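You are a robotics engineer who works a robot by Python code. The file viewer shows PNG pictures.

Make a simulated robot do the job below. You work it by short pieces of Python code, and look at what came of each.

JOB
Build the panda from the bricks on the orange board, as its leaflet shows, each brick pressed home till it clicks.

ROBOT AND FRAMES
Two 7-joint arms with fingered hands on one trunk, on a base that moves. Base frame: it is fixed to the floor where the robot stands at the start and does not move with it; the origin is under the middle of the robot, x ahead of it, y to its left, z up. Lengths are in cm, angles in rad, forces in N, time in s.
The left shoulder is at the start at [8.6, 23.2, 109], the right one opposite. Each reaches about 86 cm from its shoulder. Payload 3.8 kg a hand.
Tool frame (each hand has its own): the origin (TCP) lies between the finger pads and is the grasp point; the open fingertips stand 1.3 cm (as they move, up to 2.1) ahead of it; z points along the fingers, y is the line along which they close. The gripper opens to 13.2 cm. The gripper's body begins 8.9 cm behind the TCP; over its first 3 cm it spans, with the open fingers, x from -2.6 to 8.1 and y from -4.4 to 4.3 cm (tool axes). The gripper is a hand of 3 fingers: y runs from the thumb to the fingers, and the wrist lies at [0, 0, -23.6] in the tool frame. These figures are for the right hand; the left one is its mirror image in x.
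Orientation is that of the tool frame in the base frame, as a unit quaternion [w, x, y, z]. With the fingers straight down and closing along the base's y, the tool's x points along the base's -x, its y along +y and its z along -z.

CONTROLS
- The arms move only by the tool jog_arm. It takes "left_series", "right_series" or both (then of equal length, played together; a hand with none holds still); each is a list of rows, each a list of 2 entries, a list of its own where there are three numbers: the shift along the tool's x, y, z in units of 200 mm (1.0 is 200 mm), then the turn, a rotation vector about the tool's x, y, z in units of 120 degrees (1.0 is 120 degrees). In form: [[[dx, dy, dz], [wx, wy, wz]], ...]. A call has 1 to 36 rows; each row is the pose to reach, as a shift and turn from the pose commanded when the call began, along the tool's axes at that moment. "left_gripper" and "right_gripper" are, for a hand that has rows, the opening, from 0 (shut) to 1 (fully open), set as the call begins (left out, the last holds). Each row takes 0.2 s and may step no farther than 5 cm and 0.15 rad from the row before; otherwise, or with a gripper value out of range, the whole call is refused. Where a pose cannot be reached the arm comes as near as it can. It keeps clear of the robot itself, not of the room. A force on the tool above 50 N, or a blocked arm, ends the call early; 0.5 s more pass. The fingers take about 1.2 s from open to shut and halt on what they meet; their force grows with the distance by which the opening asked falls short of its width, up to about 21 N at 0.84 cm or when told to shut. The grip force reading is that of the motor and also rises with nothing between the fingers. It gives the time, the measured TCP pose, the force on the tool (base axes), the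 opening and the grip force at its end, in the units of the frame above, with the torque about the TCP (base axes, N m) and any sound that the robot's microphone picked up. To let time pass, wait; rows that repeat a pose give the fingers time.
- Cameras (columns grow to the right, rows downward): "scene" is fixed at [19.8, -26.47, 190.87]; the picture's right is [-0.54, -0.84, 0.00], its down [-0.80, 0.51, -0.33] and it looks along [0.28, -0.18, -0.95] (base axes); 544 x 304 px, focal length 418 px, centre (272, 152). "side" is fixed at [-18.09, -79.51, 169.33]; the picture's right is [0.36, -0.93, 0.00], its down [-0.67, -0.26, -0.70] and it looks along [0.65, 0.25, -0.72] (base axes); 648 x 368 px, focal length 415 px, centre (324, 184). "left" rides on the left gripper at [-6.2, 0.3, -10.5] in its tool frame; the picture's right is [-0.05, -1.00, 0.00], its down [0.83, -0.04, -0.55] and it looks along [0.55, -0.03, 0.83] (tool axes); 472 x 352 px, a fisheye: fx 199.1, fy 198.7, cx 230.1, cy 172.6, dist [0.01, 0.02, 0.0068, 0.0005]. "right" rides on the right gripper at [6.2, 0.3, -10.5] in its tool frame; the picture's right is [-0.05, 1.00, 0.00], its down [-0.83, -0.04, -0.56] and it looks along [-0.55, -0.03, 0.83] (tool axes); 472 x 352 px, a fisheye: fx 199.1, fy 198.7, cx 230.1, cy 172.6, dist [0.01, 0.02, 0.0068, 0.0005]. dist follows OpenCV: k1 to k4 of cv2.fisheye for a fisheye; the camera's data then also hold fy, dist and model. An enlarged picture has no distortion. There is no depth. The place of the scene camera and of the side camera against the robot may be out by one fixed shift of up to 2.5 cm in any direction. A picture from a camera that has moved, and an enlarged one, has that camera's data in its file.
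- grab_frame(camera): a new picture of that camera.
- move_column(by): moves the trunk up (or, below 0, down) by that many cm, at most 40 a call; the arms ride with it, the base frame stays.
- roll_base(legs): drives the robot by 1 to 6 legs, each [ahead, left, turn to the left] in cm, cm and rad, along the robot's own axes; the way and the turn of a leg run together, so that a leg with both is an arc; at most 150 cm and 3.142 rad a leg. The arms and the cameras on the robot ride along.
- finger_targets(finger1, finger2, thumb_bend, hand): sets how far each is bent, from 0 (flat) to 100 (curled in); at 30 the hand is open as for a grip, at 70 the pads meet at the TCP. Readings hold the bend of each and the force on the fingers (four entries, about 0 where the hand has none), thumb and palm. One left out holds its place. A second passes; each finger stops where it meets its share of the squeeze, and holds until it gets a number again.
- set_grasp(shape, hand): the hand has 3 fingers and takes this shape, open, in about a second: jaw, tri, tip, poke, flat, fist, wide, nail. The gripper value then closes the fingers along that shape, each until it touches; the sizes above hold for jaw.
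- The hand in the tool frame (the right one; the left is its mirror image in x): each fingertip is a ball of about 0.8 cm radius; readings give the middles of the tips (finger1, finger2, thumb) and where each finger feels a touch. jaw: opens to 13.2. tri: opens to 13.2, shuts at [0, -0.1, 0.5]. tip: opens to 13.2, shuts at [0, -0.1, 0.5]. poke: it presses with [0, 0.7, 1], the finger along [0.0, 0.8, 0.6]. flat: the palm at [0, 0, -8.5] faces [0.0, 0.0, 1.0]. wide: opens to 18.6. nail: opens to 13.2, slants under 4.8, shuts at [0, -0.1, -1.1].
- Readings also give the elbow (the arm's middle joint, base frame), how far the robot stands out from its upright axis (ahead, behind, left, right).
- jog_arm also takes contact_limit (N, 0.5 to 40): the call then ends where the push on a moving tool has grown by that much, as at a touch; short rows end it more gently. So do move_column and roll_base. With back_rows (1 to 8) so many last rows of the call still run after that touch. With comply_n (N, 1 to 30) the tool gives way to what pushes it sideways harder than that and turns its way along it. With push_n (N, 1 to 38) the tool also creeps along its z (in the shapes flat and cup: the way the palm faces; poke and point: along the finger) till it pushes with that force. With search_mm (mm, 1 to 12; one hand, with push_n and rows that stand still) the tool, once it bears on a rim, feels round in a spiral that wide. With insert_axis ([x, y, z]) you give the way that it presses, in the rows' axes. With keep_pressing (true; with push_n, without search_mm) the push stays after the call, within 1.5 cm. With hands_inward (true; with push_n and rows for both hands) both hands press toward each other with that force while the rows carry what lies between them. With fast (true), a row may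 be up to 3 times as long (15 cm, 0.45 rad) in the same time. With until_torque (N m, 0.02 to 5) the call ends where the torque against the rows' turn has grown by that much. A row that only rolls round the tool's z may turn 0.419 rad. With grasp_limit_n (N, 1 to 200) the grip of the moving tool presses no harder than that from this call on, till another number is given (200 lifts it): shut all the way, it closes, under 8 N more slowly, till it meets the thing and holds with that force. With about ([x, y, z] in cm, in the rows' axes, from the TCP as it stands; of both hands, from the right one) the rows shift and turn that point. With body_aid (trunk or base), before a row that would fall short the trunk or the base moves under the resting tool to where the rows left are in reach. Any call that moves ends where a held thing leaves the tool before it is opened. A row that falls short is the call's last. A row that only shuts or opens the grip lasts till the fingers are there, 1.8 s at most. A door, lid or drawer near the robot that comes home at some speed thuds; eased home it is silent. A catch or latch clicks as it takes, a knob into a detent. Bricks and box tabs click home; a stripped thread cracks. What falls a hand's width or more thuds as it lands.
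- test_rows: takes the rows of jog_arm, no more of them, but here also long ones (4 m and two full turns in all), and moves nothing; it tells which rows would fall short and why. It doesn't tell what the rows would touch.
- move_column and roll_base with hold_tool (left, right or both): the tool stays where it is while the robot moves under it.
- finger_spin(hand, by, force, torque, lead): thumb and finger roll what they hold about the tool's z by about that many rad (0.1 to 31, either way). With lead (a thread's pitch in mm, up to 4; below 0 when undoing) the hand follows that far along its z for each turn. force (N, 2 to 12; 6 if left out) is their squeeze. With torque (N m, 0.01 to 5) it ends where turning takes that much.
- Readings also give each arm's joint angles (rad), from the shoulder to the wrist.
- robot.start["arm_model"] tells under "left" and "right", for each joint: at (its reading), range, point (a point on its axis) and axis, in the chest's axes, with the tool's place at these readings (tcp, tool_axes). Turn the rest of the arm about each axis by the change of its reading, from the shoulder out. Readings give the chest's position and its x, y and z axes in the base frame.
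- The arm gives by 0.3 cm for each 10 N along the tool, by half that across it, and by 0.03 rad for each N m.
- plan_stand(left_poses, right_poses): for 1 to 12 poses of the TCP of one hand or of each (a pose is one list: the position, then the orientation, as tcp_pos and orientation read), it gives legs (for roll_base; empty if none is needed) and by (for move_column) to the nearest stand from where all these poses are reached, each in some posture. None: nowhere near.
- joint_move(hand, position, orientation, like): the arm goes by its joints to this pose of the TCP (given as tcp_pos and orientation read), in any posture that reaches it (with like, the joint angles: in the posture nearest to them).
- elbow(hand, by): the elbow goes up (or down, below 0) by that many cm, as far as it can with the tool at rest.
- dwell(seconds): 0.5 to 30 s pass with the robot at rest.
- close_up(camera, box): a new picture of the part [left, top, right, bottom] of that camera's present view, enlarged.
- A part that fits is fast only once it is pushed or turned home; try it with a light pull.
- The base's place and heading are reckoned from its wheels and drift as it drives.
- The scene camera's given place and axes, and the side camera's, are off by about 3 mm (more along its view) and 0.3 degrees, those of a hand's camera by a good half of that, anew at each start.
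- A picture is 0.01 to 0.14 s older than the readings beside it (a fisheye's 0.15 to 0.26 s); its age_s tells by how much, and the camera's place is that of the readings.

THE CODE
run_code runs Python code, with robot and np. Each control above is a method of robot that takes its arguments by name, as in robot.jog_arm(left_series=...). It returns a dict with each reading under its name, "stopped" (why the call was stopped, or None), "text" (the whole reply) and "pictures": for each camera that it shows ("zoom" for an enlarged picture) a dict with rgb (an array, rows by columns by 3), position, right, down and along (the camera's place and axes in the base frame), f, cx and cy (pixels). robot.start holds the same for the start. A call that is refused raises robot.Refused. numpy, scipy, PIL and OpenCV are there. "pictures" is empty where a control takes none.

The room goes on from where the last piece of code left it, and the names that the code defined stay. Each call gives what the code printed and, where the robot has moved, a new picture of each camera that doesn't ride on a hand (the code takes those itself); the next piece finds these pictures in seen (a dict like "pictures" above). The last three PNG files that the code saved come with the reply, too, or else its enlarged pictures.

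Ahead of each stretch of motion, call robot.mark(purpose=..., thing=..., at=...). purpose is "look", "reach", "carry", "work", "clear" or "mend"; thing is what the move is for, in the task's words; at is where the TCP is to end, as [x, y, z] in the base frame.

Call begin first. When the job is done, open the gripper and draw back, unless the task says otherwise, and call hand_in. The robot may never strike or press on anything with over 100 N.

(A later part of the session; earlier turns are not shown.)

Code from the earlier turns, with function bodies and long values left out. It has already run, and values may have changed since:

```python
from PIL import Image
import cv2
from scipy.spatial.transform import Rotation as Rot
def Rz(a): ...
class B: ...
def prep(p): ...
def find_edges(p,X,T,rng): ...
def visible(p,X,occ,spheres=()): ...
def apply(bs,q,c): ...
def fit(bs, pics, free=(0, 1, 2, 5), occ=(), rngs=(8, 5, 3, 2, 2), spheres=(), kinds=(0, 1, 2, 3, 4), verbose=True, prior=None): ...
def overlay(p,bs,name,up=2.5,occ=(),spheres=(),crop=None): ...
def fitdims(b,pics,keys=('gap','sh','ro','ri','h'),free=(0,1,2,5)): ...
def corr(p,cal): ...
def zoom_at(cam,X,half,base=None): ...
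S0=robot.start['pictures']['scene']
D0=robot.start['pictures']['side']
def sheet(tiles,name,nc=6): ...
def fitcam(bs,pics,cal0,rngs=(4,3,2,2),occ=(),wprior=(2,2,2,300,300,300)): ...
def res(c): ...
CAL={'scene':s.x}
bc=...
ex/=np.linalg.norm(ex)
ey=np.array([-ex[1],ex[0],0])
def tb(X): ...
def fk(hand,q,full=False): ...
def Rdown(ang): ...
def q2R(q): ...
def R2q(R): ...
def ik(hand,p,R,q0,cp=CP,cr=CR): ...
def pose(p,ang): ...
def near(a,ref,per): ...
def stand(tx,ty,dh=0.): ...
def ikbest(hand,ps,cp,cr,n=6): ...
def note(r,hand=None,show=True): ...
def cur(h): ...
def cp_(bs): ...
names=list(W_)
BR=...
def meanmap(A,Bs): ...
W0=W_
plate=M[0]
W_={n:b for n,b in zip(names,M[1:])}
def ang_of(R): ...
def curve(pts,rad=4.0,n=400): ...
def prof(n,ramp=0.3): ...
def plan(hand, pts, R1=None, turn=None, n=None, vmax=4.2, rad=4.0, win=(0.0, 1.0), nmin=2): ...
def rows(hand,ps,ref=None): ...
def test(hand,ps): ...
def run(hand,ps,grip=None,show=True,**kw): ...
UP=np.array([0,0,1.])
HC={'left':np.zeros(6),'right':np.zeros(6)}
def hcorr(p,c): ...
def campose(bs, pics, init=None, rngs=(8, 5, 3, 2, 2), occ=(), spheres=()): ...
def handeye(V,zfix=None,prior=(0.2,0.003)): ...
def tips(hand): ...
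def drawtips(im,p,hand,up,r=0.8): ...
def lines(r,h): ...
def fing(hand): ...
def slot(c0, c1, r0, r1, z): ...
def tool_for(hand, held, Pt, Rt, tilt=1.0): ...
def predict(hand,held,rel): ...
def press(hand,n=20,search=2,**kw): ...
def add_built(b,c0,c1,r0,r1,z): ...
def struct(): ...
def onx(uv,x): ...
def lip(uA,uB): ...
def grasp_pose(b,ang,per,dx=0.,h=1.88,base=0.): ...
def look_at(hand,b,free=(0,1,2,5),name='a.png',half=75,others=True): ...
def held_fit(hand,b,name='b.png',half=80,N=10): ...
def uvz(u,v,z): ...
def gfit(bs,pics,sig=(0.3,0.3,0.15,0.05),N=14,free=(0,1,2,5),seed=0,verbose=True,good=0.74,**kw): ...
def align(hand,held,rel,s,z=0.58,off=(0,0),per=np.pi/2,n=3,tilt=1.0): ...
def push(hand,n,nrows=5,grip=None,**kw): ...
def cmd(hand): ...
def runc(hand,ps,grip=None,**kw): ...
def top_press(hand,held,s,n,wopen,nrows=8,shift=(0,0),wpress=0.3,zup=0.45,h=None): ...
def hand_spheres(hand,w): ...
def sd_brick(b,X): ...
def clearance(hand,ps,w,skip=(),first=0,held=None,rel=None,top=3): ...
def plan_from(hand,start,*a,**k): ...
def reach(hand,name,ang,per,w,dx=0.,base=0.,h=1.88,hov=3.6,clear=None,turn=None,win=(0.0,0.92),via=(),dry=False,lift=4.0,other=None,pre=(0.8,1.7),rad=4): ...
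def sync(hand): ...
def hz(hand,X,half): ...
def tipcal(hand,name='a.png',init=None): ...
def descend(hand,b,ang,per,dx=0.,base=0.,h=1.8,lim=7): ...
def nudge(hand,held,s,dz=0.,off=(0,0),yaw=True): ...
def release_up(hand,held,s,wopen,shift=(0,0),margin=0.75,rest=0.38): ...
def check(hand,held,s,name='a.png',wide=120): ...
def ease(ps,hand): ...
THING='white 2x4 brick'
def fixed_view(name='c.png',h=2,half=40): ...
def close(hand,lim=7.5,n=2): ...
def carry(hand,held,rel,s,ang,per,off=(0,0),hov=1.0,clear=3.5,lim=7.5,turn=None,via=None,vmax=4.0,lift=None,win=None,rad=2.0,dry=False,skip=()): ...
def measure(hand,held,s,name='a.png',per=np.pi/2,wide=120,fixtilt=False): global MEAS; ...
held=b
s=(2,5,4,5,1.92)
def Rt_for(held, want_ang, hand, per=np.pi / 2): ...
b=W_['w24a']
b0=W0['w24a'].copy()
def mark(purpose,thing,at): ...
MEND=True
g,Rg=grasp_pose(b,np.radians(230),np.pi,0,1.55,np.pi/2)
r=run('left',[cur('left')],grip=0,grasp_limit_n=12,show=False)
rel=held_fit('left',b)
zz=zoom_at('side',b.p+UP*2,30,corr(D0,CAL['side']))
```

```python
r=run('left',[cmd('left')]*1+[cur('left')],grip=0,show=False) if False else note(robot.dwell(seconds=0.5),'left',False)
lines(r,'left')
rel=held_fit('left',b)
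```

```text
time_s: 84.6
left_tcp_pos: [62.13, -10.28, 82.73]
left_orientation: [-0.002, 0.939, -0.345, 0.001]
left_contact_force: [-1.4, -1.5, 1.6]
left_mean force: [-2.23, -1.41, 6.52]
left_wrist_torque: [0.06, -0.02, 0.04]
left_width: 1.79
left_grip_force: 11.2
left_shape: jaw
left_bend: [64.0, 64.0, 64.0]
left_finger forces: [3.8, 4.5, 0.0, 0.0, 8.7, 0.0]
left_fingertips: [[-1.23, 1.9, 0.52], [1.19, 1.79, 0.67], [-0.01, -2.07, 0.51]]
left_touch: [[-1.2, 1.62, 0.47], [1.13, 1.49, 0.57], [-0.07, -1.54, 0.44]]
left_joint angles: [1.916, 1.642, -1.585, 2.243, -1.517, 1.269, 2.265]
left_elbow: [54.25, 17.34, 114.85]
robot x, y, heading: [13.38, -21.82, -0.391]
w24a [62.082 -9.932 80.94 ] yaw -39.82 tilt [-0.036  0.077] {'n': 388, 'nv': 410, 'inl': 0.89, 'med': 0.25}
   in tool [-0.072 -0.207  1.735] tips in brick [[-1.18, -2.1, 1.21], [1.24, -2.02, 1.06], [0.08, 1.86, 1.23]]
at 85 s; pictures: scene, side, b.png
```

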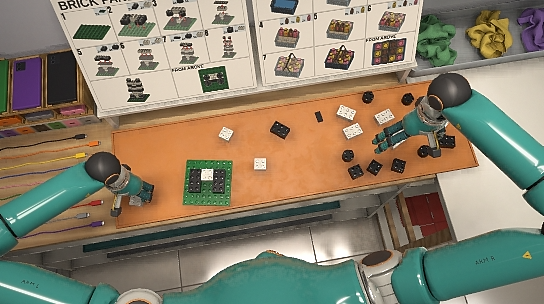

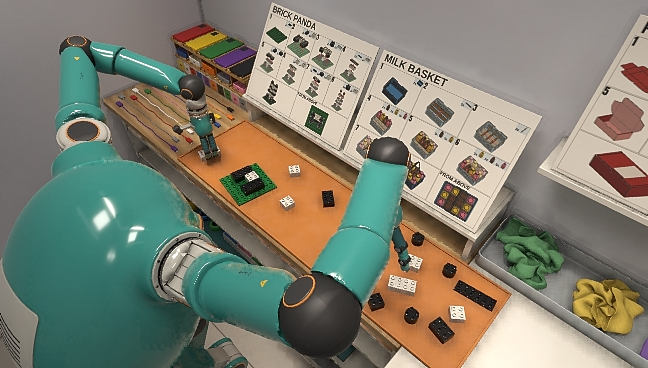

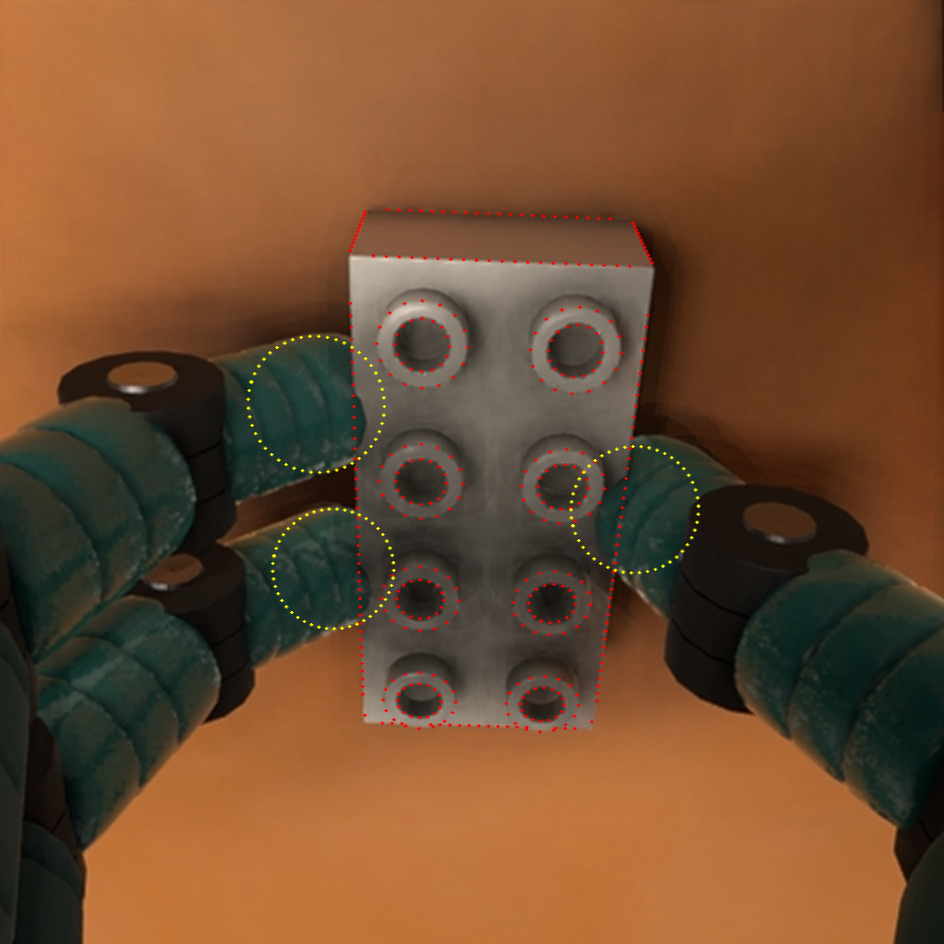

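```python
MEND=False
held=b;s=(2,5,4,5,1.92)
r=carry('left',held,rel,s,plate.yaw+np.pi,np.pi,hov=0.95,clear=2.8,lim=12)
if r and r['left_width']>1: rel=measure('left',held,s)
```

```text
19 rows to heading 145.5 [('built:w22a', (0.52, 18, 47)), ('built:k24b', (0.52, 18, 38)), ('built:k24a', (0.52, 18, 56)), ('built:plate', (2.44, 18, 38))]
carried: p [56.22, -28.41, 86.07] want [ 56.13  -28.384  86.129] F [-0.3, 0.0, -0.2] w 1.8 g 12.5 ff [5.9, 6.6, 0.0, 0.0, 12.4, 0.0] q [2.084, 1.079, -1.477, 2.119, -1.443, 1.396, 1.264] t 88.5 None None
w24a [ 56.154 -28.475  84.561] yaw -123.95 tilt [-1.295  0.874] {'n': 375, 'nv': 405, 'inl': 0.84, 'med': 0.27}
plate [ 55.2   -27.651  81.072] yaw -33.85 tilt [ 0.111 -0.076] {'n': 2261, 'nv': 2388, 'inl': 0.83, 'med': 0.27}
   offset u 0.152 v -0.357 z 0.972  dyaw -0.11  tilt u -0.01 v -1.70
   in tool [-0.084 -0.146  1.591] tips z [1.14 1.08 1.19]
at 89 s; pictures: scene, side, a.png
```

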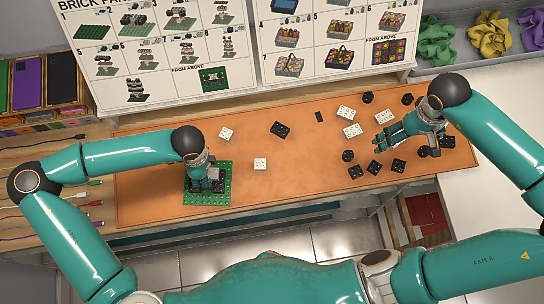

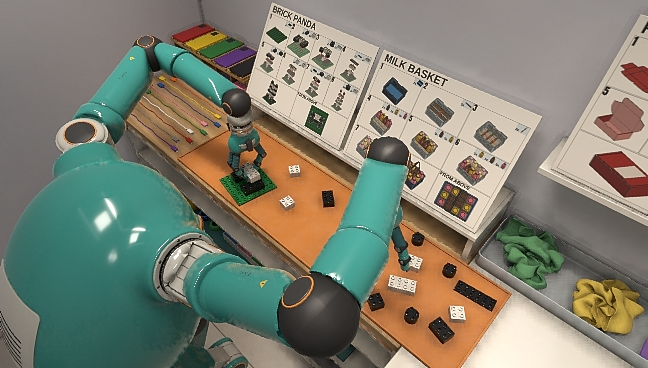

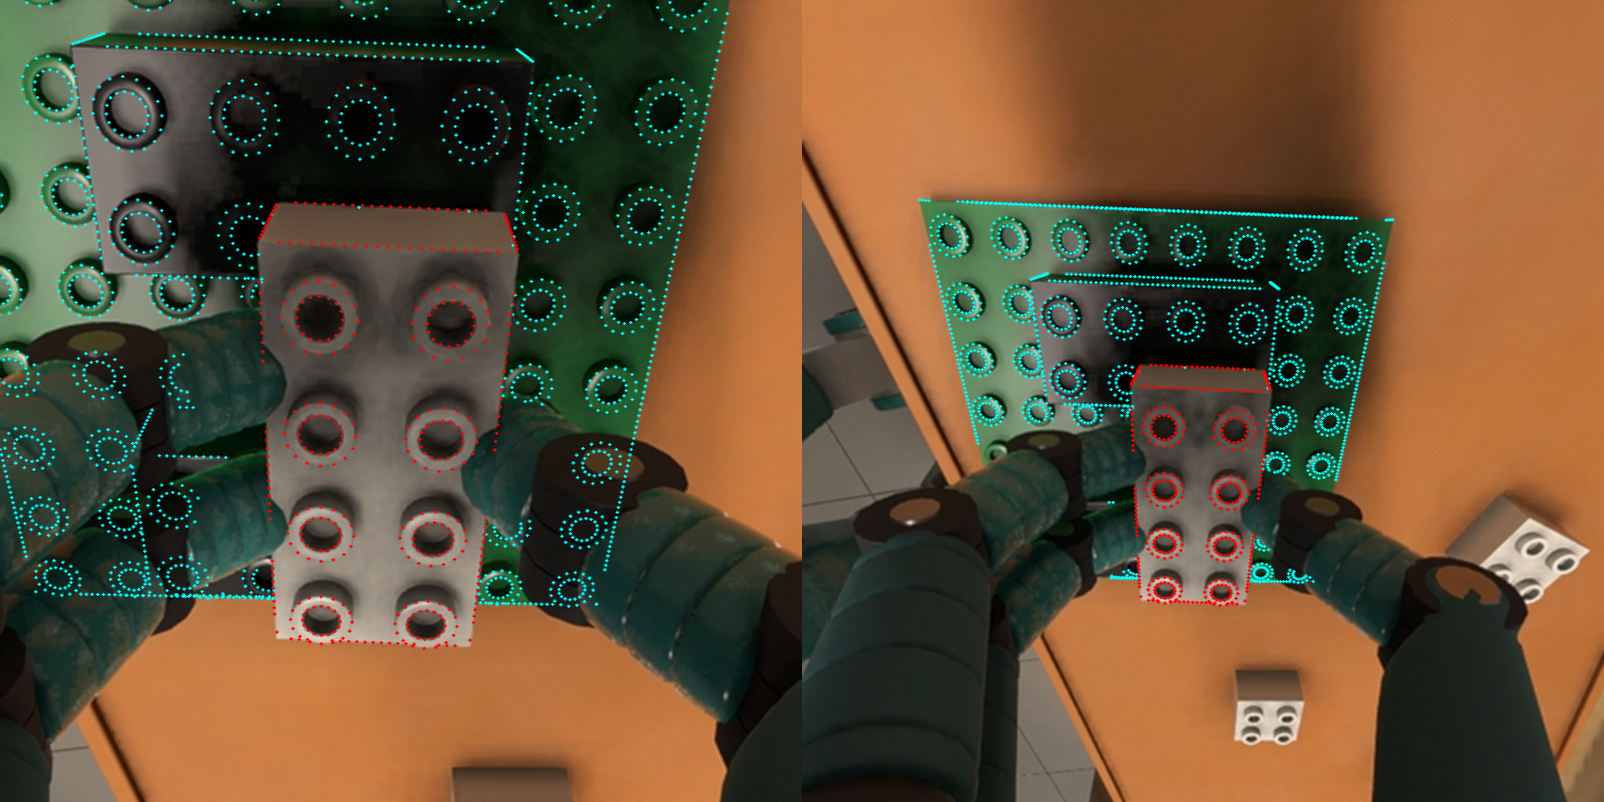

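```python
def seat(hand,held,rel,s,zend=0.2,off=(0,0),tilt=1.0,zmid=0.66):
    Rr=plate.R.T@held.R;Rt=plate.R@Rz(near(0,np.arctan2(Rr[1,0],Rr[0,0]),np.pi/2))
    pt,R1=tool_for(hand,held,slot(*s)+uvz(off[0],off[1],0),Rt,tilt);p,R=cur(hand);z0=p[2]-pt[2]
    mark('work',THING,pt+UP*zend)
    def at(k,z): return (np.r_[p[:2]+k*(pt[:2]-p[:2]),pt[2]+z],R@Rot.from_rotvec(k*Rot.from_matrix(R.T@R1).as_rotvec()).as_matrix())
    zm=min(zmid,z0)
    ps=[at(0.55,z0-(z0-zm)*0.3),at(0.97,z0-(z0-zm)*0.75),at(1,zm-0.04),at(1,(zm+zend)/2),at(1,zend+0.03),at(1,zend),at(1,zend-0.005)]
    r=run(hand,ps,show=False)
    print('seated: F',r[hand+'_contact_force'],'w',r[hand+'_width'],'ff',r[hand+'_finger forces'],'t',r['time_s'],r.get('stopped'),'heard',r.get('heard'))
    predict(hand,held,rel);return r
seat('left',held,rel,s)
rel=measure('left',held,s)
```

```text
seated: F [0.0, 1.0, 5.2] w 1.79 ff [6.3, 7.2, 0.0, 0.1, 13.4, 0.0] t 90.0 None heard None
w24a [ 56.577 -28.55   84.041] yaw -123.82 tilt [0.121 0.163] {'n': 376, 'nv': 407, 'inl': 0.86, 'med': 0.26}
plate [ 55.247 -27.668  81.148] yaw -33.83 tilt [-0.068 -0.047] {'n': 2215, 'nv': 2309, 'inl': 0.82, 'med': 0.27}
   offset u -0.011 v -0.003 z 0.372  dyaw 0.01  tilt u -0.28 v 0.04
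   in tool [-0.083 -0.146  1.549] tips z [1.11 1.04 1.14]
at 90 s; pictures: scene, side, a.png
```

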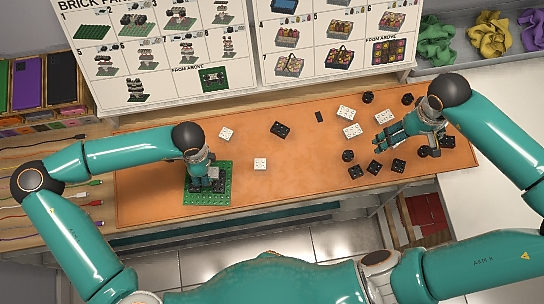

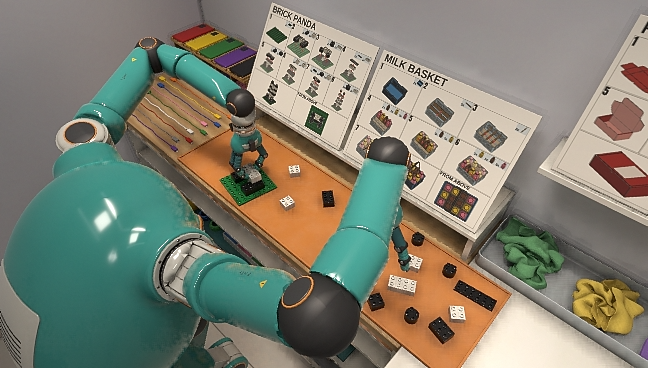

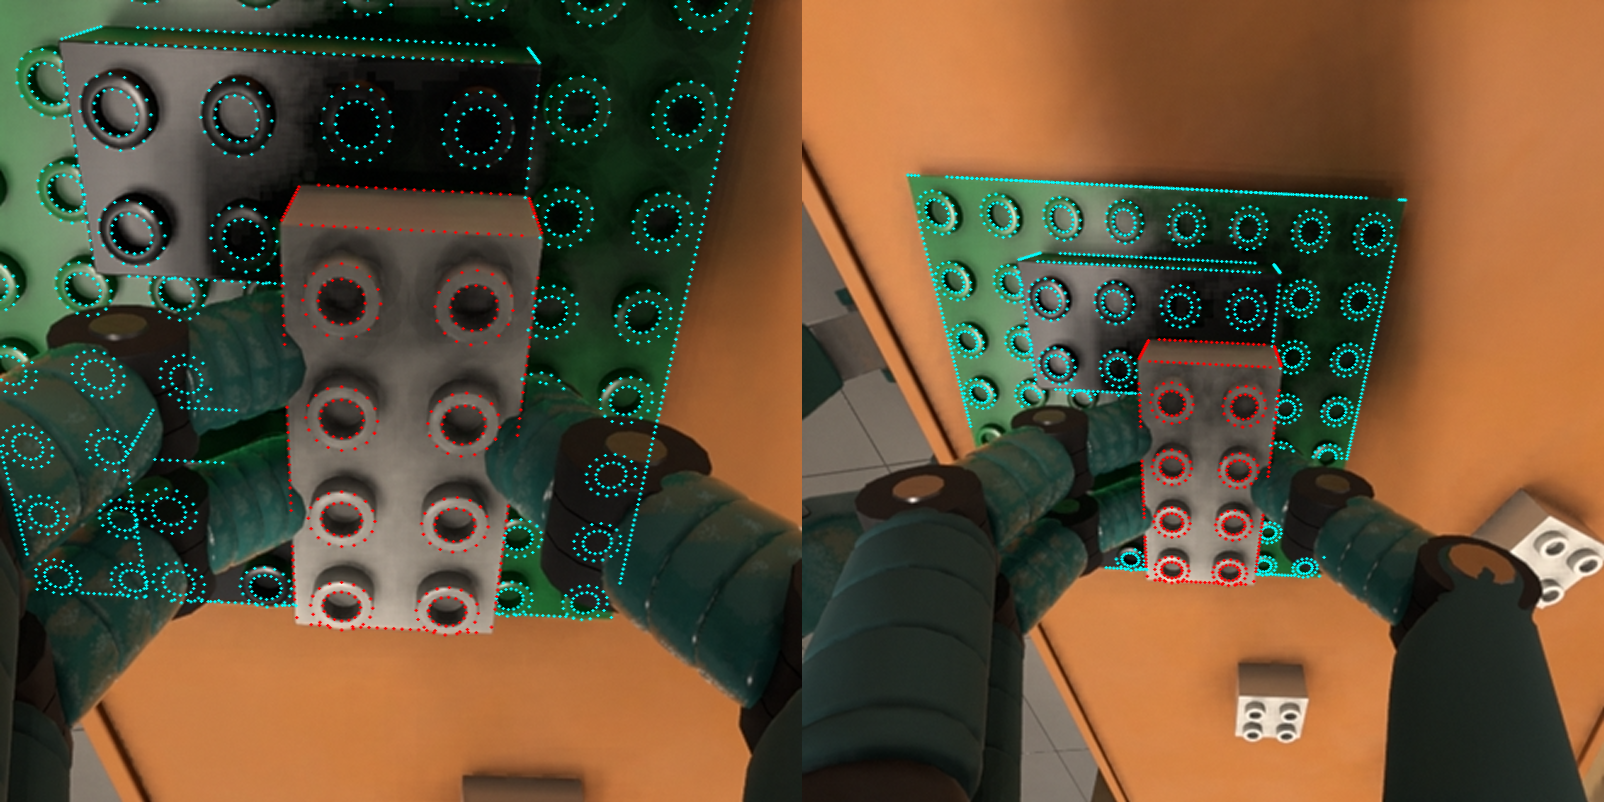

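```python
def release_up(hand,held,s,wopen,shift=(0,0),margin=0.45,rest=0.38):
    p,R=cur(hand);Rv=Rdown(ang_of(R))
    top=slot(*s)+uvz(shift[0],shift[1],0)+UP*(rest+held.h+(0.43 if held.studs else 0)+1.3+margin)
    mark('work',THING,top-UP*(margin+rest+0.3))
    ps=[(p+UP*0.0,R),(p+UP*0.12,R)]+plan(hand,[np.r_[p[:2],top[2]-0.5],top],Rv,n=3,rad=1.2)
    r=runc(hand,ps,grip=wopen/13.2)
    print('released: p',r[hand+'_tcp_pos'],'want',top,'F',r[hand+'_contact_force'],'w',r[hand+'_width'],r.get('stopped'),r.get('heard'))
    held.p=slot(*s)+UP*rest;Rr=plate.R.T@held.R;held.R=plate.R@Rz(near(0,np.arctan2(Rr[1,0],Rr[0,0]),np.pi/2))
    return r[hand+'_tcp_pos'][2]-top[2]+margin
m=release_up('left',held,s,4.0)
e,dz,gap=check('left',held,s)
if e<0.08 and m>0.1:
    r=push('left',24,5,grip=0.3/13.2)
```

```text
released: p [56.64, -28.58, 88.05] want [ 56.573 -28.561  88.149] F [0.3, -0.3, -0.2] w 4.06 None None
plate [ 55.426 -27.632  81.262] yaw -33.87 tilt [-0.38  -0.021] {'n': 3021, 'nv': 3183, 'inl': 0.78, 'med': 0.29}
w24a [ 56.748 -28.514  84.166] yaw -123.86 tilt [-0.226  0.327] {'n': 400, 'nv': 430, 'inl': 0.85, 'med': 0.26}
   offset u -0.016 v 0.005 z 0.376  dyaw 0.01  tilt u -0.38 v -0.07 | tips over the studs by 0.26, tcp u -0.03 v -0.12
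pushed: moved [ 0.078 -0.355 -1.309] F [4.1, -2.1, 12.4] mean [0.41, 0.58, 8.92] T [-0.04, -0.03, -0.01] w 0.61 g 7.0 ff [1.7, 4.6, 0.1, 0.1, 10.2, 0.0] t 94.0 | stopped: None | heard: None
at 94 s; pictures: scene, side, a.png
```

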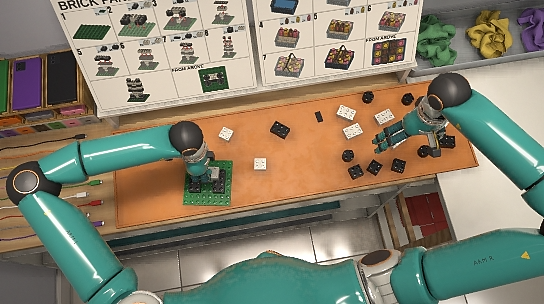

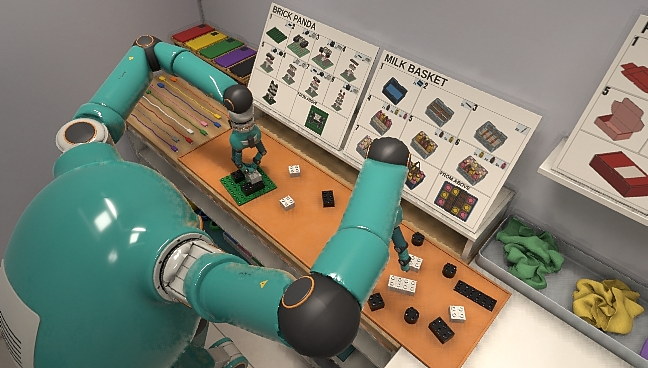

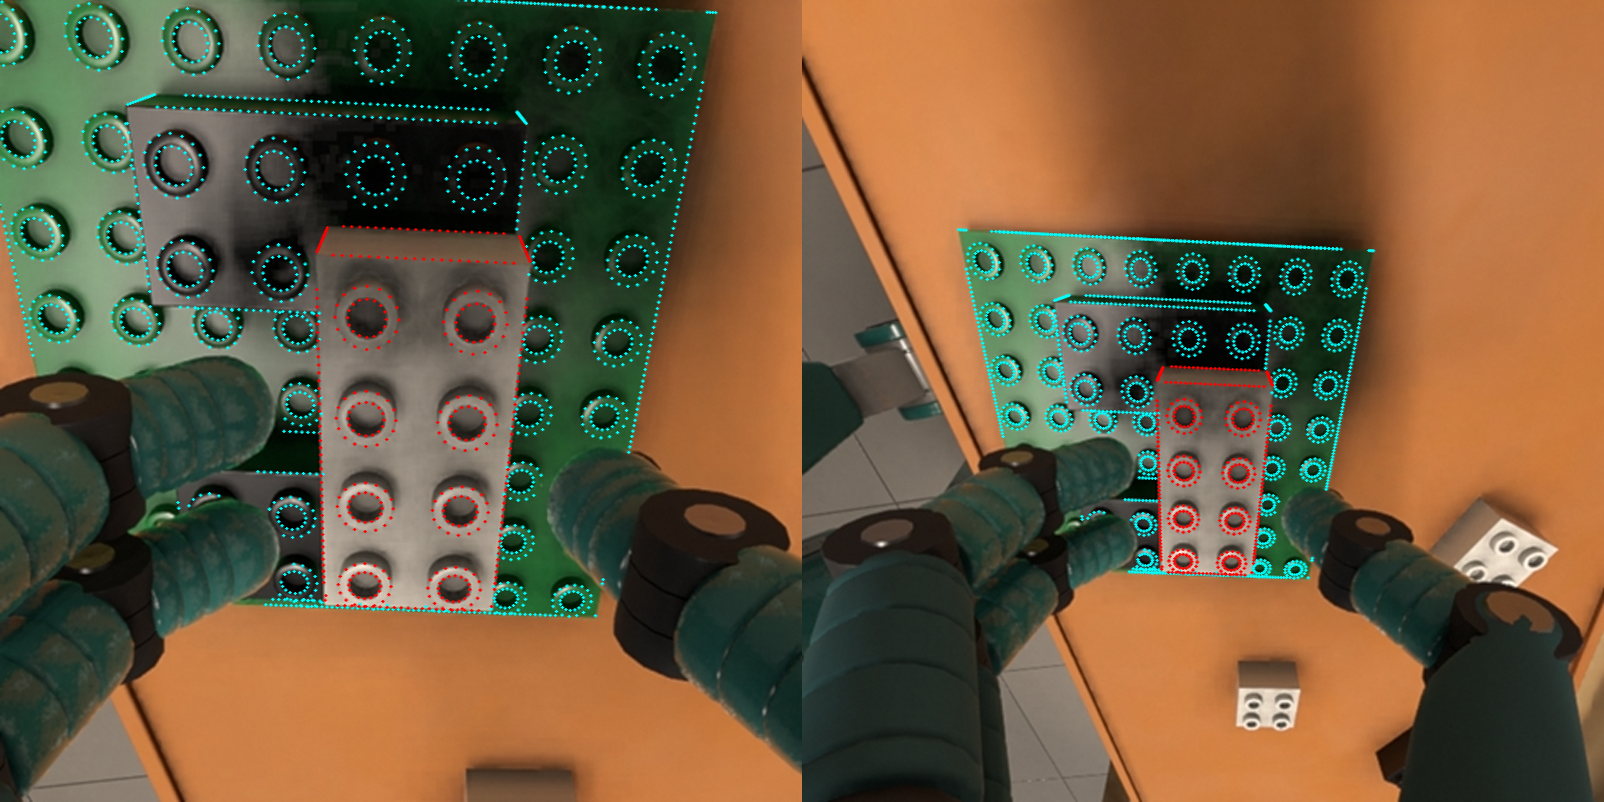

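```python
r=push('left',26,6);print(r['left_fingertips'],r.get('left_touch'))
e,dz,gap=check('left',held,s)
```

```text
pushed: moved [ 0.21  0.16 -0.19] F [6.1, -2.2, 25.2] mean [4.98, -1.73, 22.45] T [-0.04, -0.11, -0.04] w 0.62 g 8.6 ff [5.7, 8.1, 0.1, 0.0, 21.3, 0.0] t 95.4 | stopped: None | heard: click
[[-1.21, 0.45, 0.19], [1.22, 0.36, 0.19], [-0.02, -0.74, 0.06]] [[-0.76, 0.55, 0.89], [1.13, 0.37, 0.82], [-0.27, -0.66, 0.98]]
plate [ 55.299 -27.68   81.078] yaw -33.77 tilt [ 0.016 -0.052] {'n': 2380, 'nv': 2491, 'inl': 0.83, 'med': 0.27}
w24a [ 56.621 -28.563  83.625] yaw -123.75 tilt [0.457 0.065] {'n': 186, 'nv': 199, 'inl': 0.81, 'med': 0.3}
   offset u -0.003 v -0.012 z 0.027  dyaw 0.03  tilt u -0.34 v 0.30 | tips over the studs by -0.72, tcp u -0.01 v 0.36
at 95 s; pictures: scene, side, a.png
```

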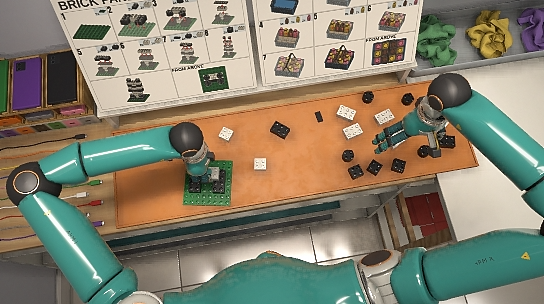

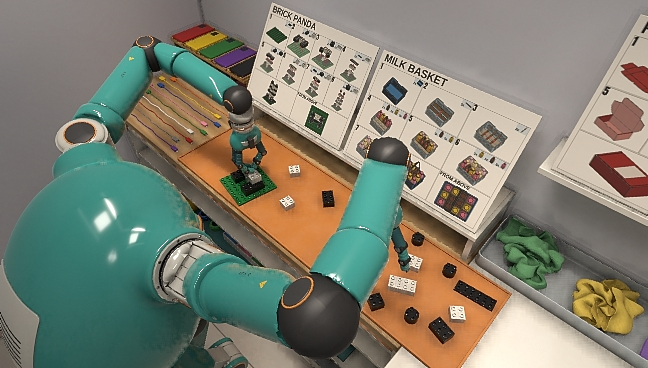

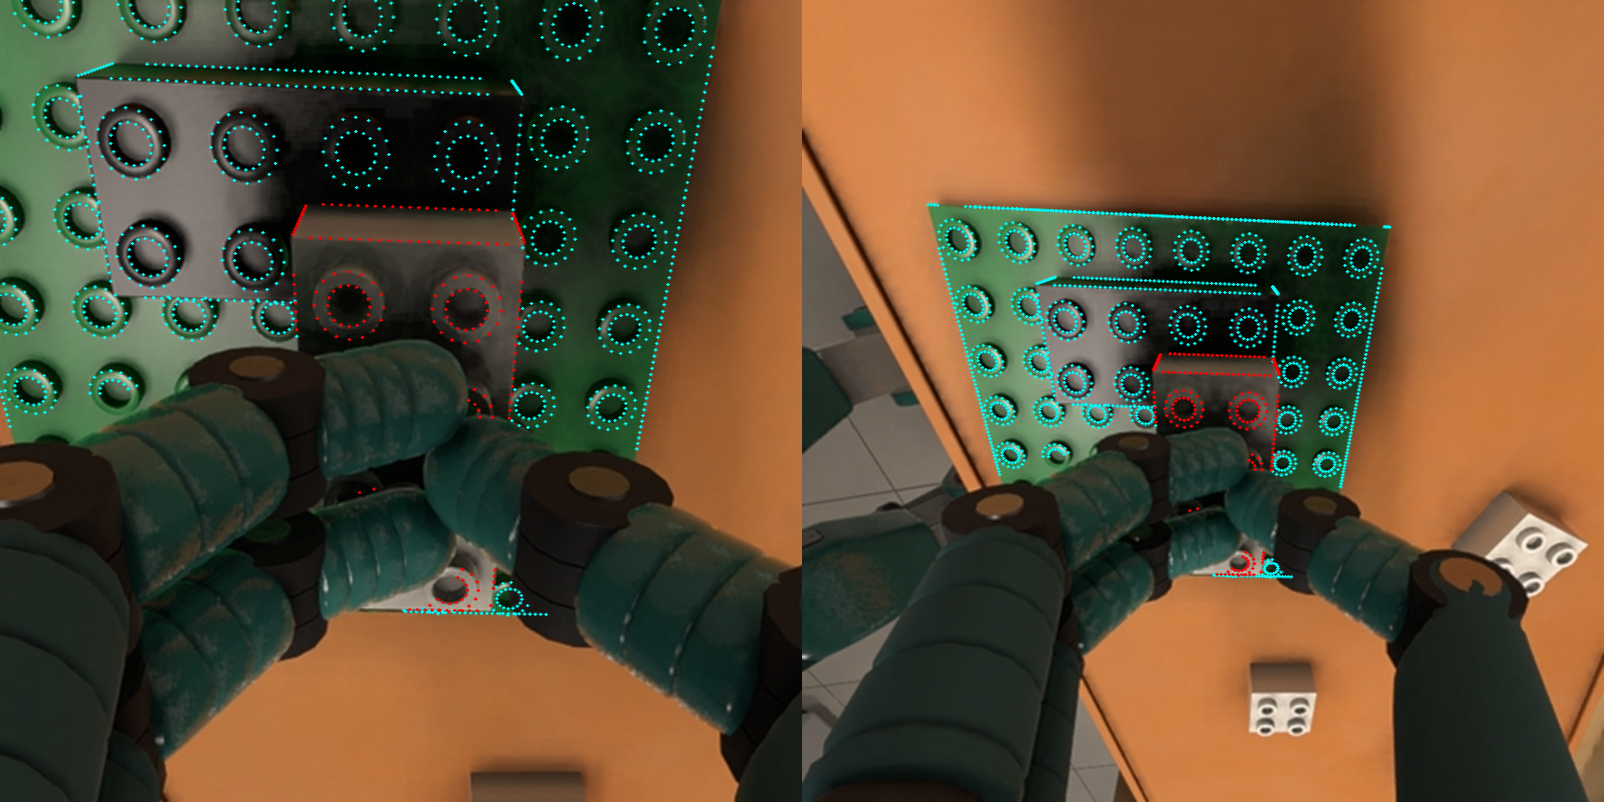

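```python
add_built(held,*s);del W_['w24a']
ZT=81.0
plate.R=Rz(plate.yaw);plate.p[2]=ZT
for n,bb_ in zip(names,BR[1:]):
    if n in W_: W_[n].p=np.r_[(bb_.p[:2]+W_[n].p[:2])/2,ZT]
def ftb(x,y,z): q=bc[0]+[0,0.2,0]+ex*x+ey*y;q[2]=z;return q
park=slot(3,4,4,5,0)+uvz(-24,0,0);park[2]=99
def left_park(n):
    p,R=cur('left');ps=[(p+UP*1.0,R),(p+UP*2.2,R)]
    ps+=plan_from('left',ps[-1],[p+UP*6,park],Rdown(plate.yaw+np.pi),n=n-2,rad=5)
    print('left:',test('left',ps).split('\n')[0],clearance('left',ps,9,first=2))
    return dict(left_series=rows('left',ps,cmd('left')),left_gripper=9/13.2)
THING='black round brick'
reach('right','r4',np.radians(116.5),np.pi/2,4.6,base=np.radians(-36),pre=(),lift=0,h=1.65,clear=8,other=left_park,rad=8)
tc=tipcal('right','b.png')
b=W_['r4'];look_at('right',b)
```

```text
10 rows, heading 116.8; every row is in reach
 way [('r4', (2.08, 9, 0)), ('k23b', (2.78, 9, 0)), ('k22c', (3.39, 9, 9))]  at grasp [('k23b', (1.08, 0, 2)), ('k22c', (1.22, 0, 12)), ('w22d', (3.55, 0, 4))]
left: every row is in reach [('built:w24a', (4.16, 2, 9)), ('built:k24b', (4.59, 2, 9)), ('built:k24a', (4.64, 2, 18))]
reached: p [30.58, -82.66, 86.08] want [ 30.521 -82.564  86.25 ] w 4.47 q [0.932, 2.1, -0.78, 1.915, -1.187, 1.166, 0.934] t 97.9 None None
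mount [-0.02  -0.003 -0.431] radii [np.float64(0.8579764192350195), np.float64(0.8579764192350195), np.float64(0.8941966201155754)] 0.9261311271054136
r4 [ 30.427 -82.806  80.897] yaw -117.36 tilt [0. 0.] {'n': 179, 'nv': 206, 'inl': 0.73, 'med': 0.28}
   moved from map [-0.116 -0.198 -0.103] -0.11
at 98 s; pictures: scene, side, b.png, a.png
```

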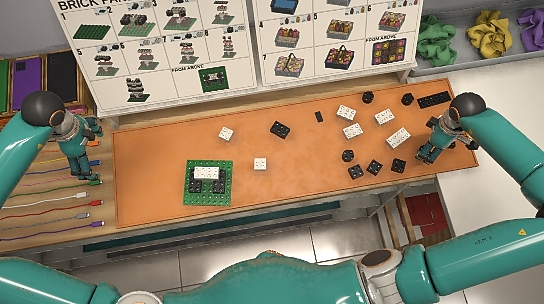

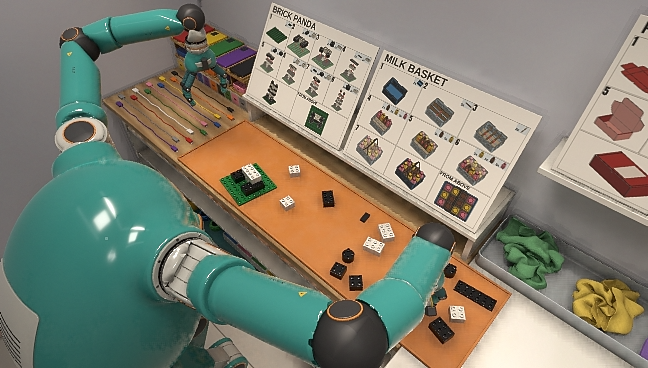

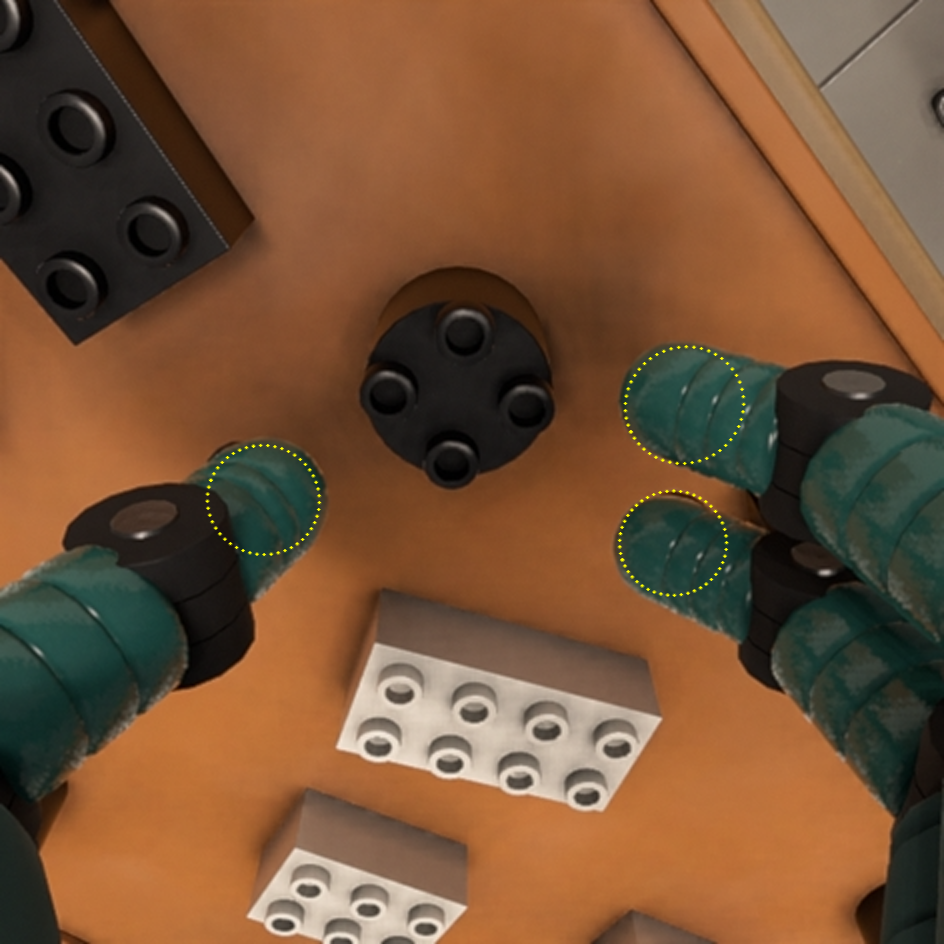

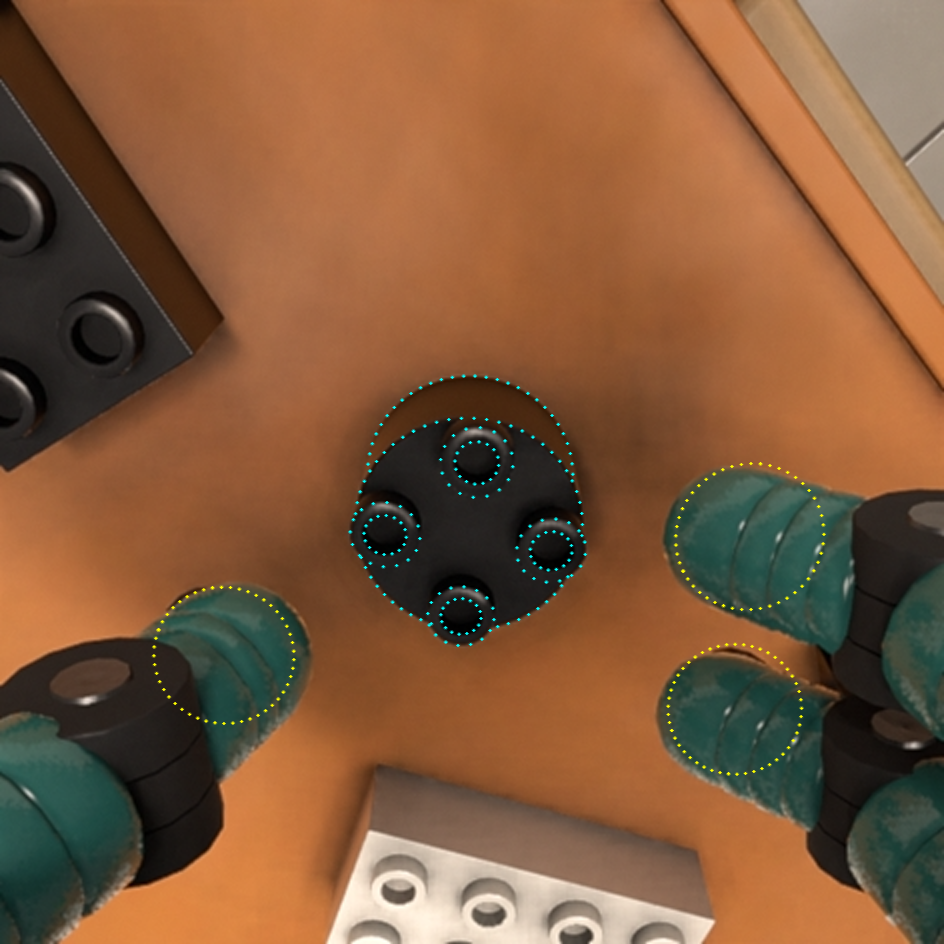

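```python
def close(hand,lim=12):
    r=run(hand,[cur(hand)],grip=0,grasp_limit_n=lim,show=False)
    def pr(r,t): print(t,'p',r[hand+'_tcp_pos'],'F',r[hand+'_contact_force'],'w',r[hand+'_width'],'g',r[hand+'_grip_force'],'ff',r[hand+'_finger forces'],'t',r['time_s'],r.get('stopped'),r.get('heard'))
    pr(r,'closed:')
    if r[hand+'_grip_force']<0.7*lim:
        r=note(robot.dwell(seconds=0.5),hand,False);pr(r,'settled:')
    return r
def descend(hand,b,ang,per,dx=0.,base=0.,h=1.62,lim=12,dy=0.):
    g,Rg=grasp_pose(b,ang,per,dx,h,base);g=g+Rg[:,1]*dy
    r=run(hand,plan(hand,[g+UP*2.0,g],Rg,n=4,rad=2),show=False)
    print('down: p',r[hand+'_tcp_pos'],'want',g,'F',r[hand+'_contact_force'],r.get('stopped'),r.get('heard'))
    if r.get('stopped') or np.linalg.norm(r[hand+'_contact_force'])>3.5: return None
    r=close(hand,lim);rel=held_fit(hand,b)
    return rel if r[hand+'_grip_force']>0.6*lim else None
rel=descend('right',b,np.radians(116.5),np.pi/2,0,np.radians(-36),dy=-0.2,h=1.7)
held=b;s=(1,2,2,3,1.92)
if rel is not None: carry('right',held,rel,s,np.radians(200),np.pi/2,off=(0,-0.5),hov=0.95,clear=4.2,lim=12,dry=True,rad=4)
```

```text
down: p [30.55, -82.99, 82.61] want [ 30.495 -82.94   82.597] F [0.3, 0.8, 0.4] None None
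closed: p [30.53, -82.97, 82.63] F [-0.1, 0.4, 0.0] w 1.37 g 12.1 ff [2.0, 1.8, 0.0, 0.0, 3.6, 0.0] t 100.7 None None
r4 [ 30.349 -82.704  80.883] yaw -116.04 tilt [-0.83   0.617] {'n': 171, 'nv': 180, 'inl': 0.78, 'med': 0.32}
   in tool [0.076 0.204 1.858] tips in brick [[0.09, -1.78, 1.38], [-1.83, -0.37, 1.23], [1.2, 1.77, 1.36]]
26 rows to heading -161.1 [('built:w24a', (0.5, 25, 55)), ('built:k24b', (0.52, 25, 46)), ('built:w22a', (1.03, 24, 55)), ('k23b', (1.83, 1, 1))]
at 101 s; pictures: scene, side, b.png
```

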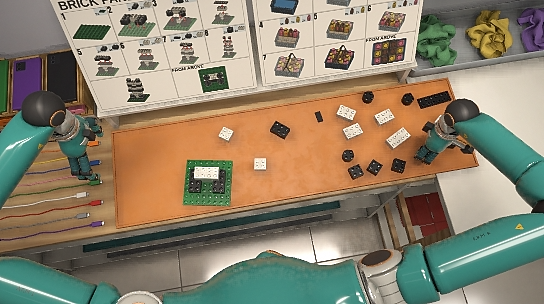

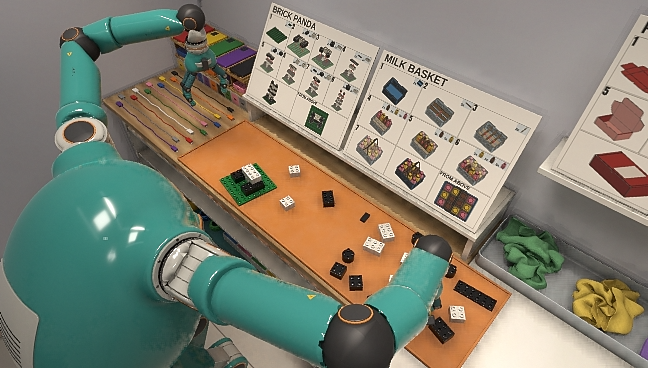

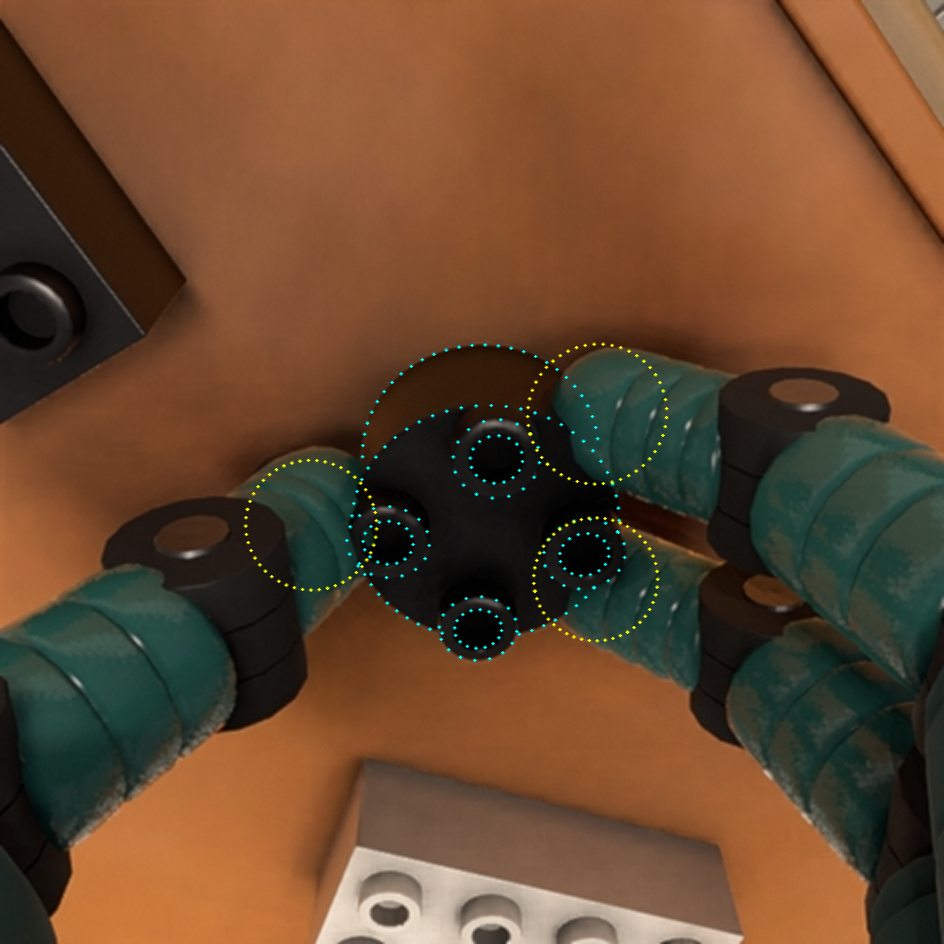

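```python
r=carry('right',held,rel,s,np.radians(200),np.pi/2,off=(0,-0.8),hov=0.95,clear=4.2,lim=12,rad=4)
if r and r['right_width']>0.8: rel=measure('right',held,s)
```

```text
26 rows to heading -161.1 [('built:k24b', (0.52, 25, 46)), ('built:w24a', (0.8, 25, 55)), ('built:w22a', (1.24, 24, 55)), ('k23b', (1.83, 1, 1))]
carried: p [55.34, -23.6, 86.02] want [ 55.279 -23.523  86.324] F [0.5, -0.3, -0.8] w 1.32 g 11.9 ff [7.6, 8.9, 0.0, 0.1, 13.2, 0.1] q [2.044, 0.262, -1.237, 1.518, -1.59, 1.656, 0.97] t 106.0 None None
r4 [ 54.978 -23.56   84.293] yaw -34.37 tilt [-3.912 -1.183] {'n': 149, 'nv': 177, 'inl': 0.69, 'med': 0.27}
plate [ 55.053 -27.74   81.014] yaw -33.70 tilt [-0.012 -0.041] {'n': 2859, 'nv': 2979, 'inl': 0.81, 'med': 0.32}
   offset u -0.238 v -0.783 z 0.755  dyaw -0.67  tilt u 3.11 v -2.61
   in tool [0.012 0.228 1.699] tips z [1.32 1.18 1.17]
at 106 s; pictures: scene, side, a.png
```

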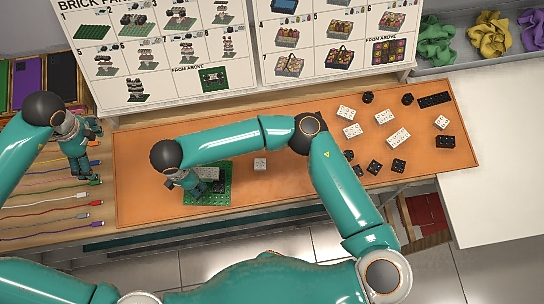

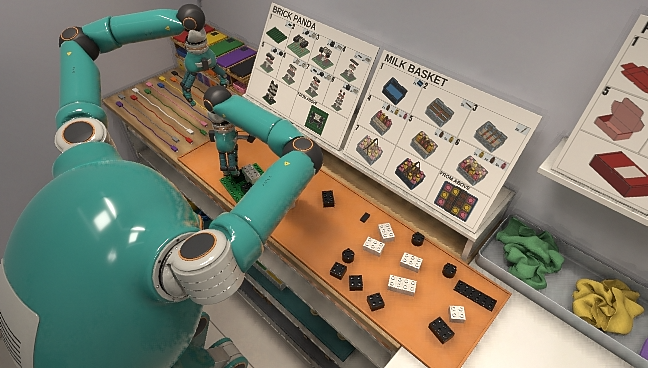

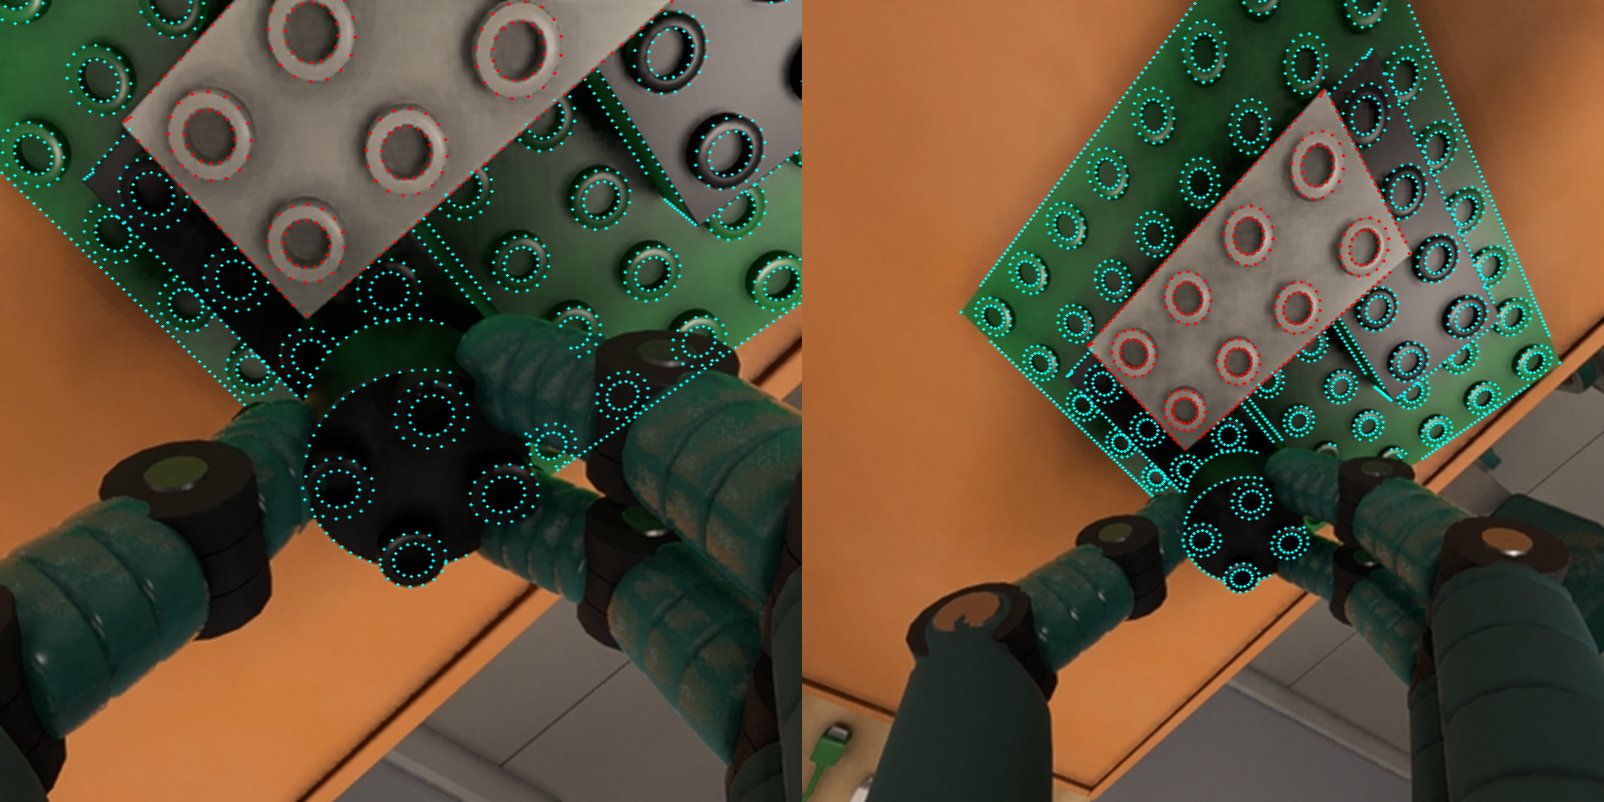

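```python
def bright(im,g=0.55): return (255*(np.asarray(im)/255.)**g).astype(np.uint8)
def second_view(X,half=45,occ=()):
    base=sync('left');S=struct()
    z0=hcorr(zoom_at('left',plate.p+UP*max(2,(X[2]-plate.p[2])/2),70,hcorr(base,HC['left'])),HC['left'])
    z1=hcorr(zoom_at('left',X,half,hcorr(base,HC['left'])),HC['left'])
    sp=fing('right')+fing('left')
    gfit(S,[z0],spheres=sp,occ=occ,sig=(0.3,0.3,0.2,0.02),N=8,good=0.65,verbose=False);fit(S,[z0,z1],free=range(6),spheres=sp,occ=occ,rngs=(3,2,2))
    # move the camera so that the structure stands where the right hand sees it
    D=plate.R@S[0].R.T
    def mv(z):
        q=dict(z);q['position']=plate.p+D@(z['position']-S[0].p)
        for k in('right','down','along'): q[k]=D@z[k]
        return q
    return mv(z0),mv(z1)
za_,zb_=second_view(held.p+UP,30,occ=[held])
z=hz('right',held.p+UP,55)
hb=held.copy();sp=fing('right')
fit(hb,[z,zb_],free=range(6),spheres=sp[::8]+sp[1::8]+sp[2::8]+sp[3::8],rngs=(5,4,3,2,2),occ=struct())
Image.fromarray(np.hstack([overlay(dict(q,rgb=bright(q['rgb'])),[hb],None,up=1.8,occ=struct()) for q in(z,zb_)])).save('a.png')
print(np.degrees(cur('right')[1][:2,2]))
```

```text
plate [ 55.135 -27.661  81.173] yaw -33.86 tilt [0.042 0.212] {'n': 2305, 'nv': 2436, 'inl': 0.85, 'med': 0.29}
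r4 [ 54.973 -23.562  84.302] yaw -34.44 tilt [-3.461 -1.408] {'n': 225, 'nv': 347, 'inl': 0.43, 'med': 0.44}
[-0.607 -0.98 ]
at 106 s; pictures: a.png
```

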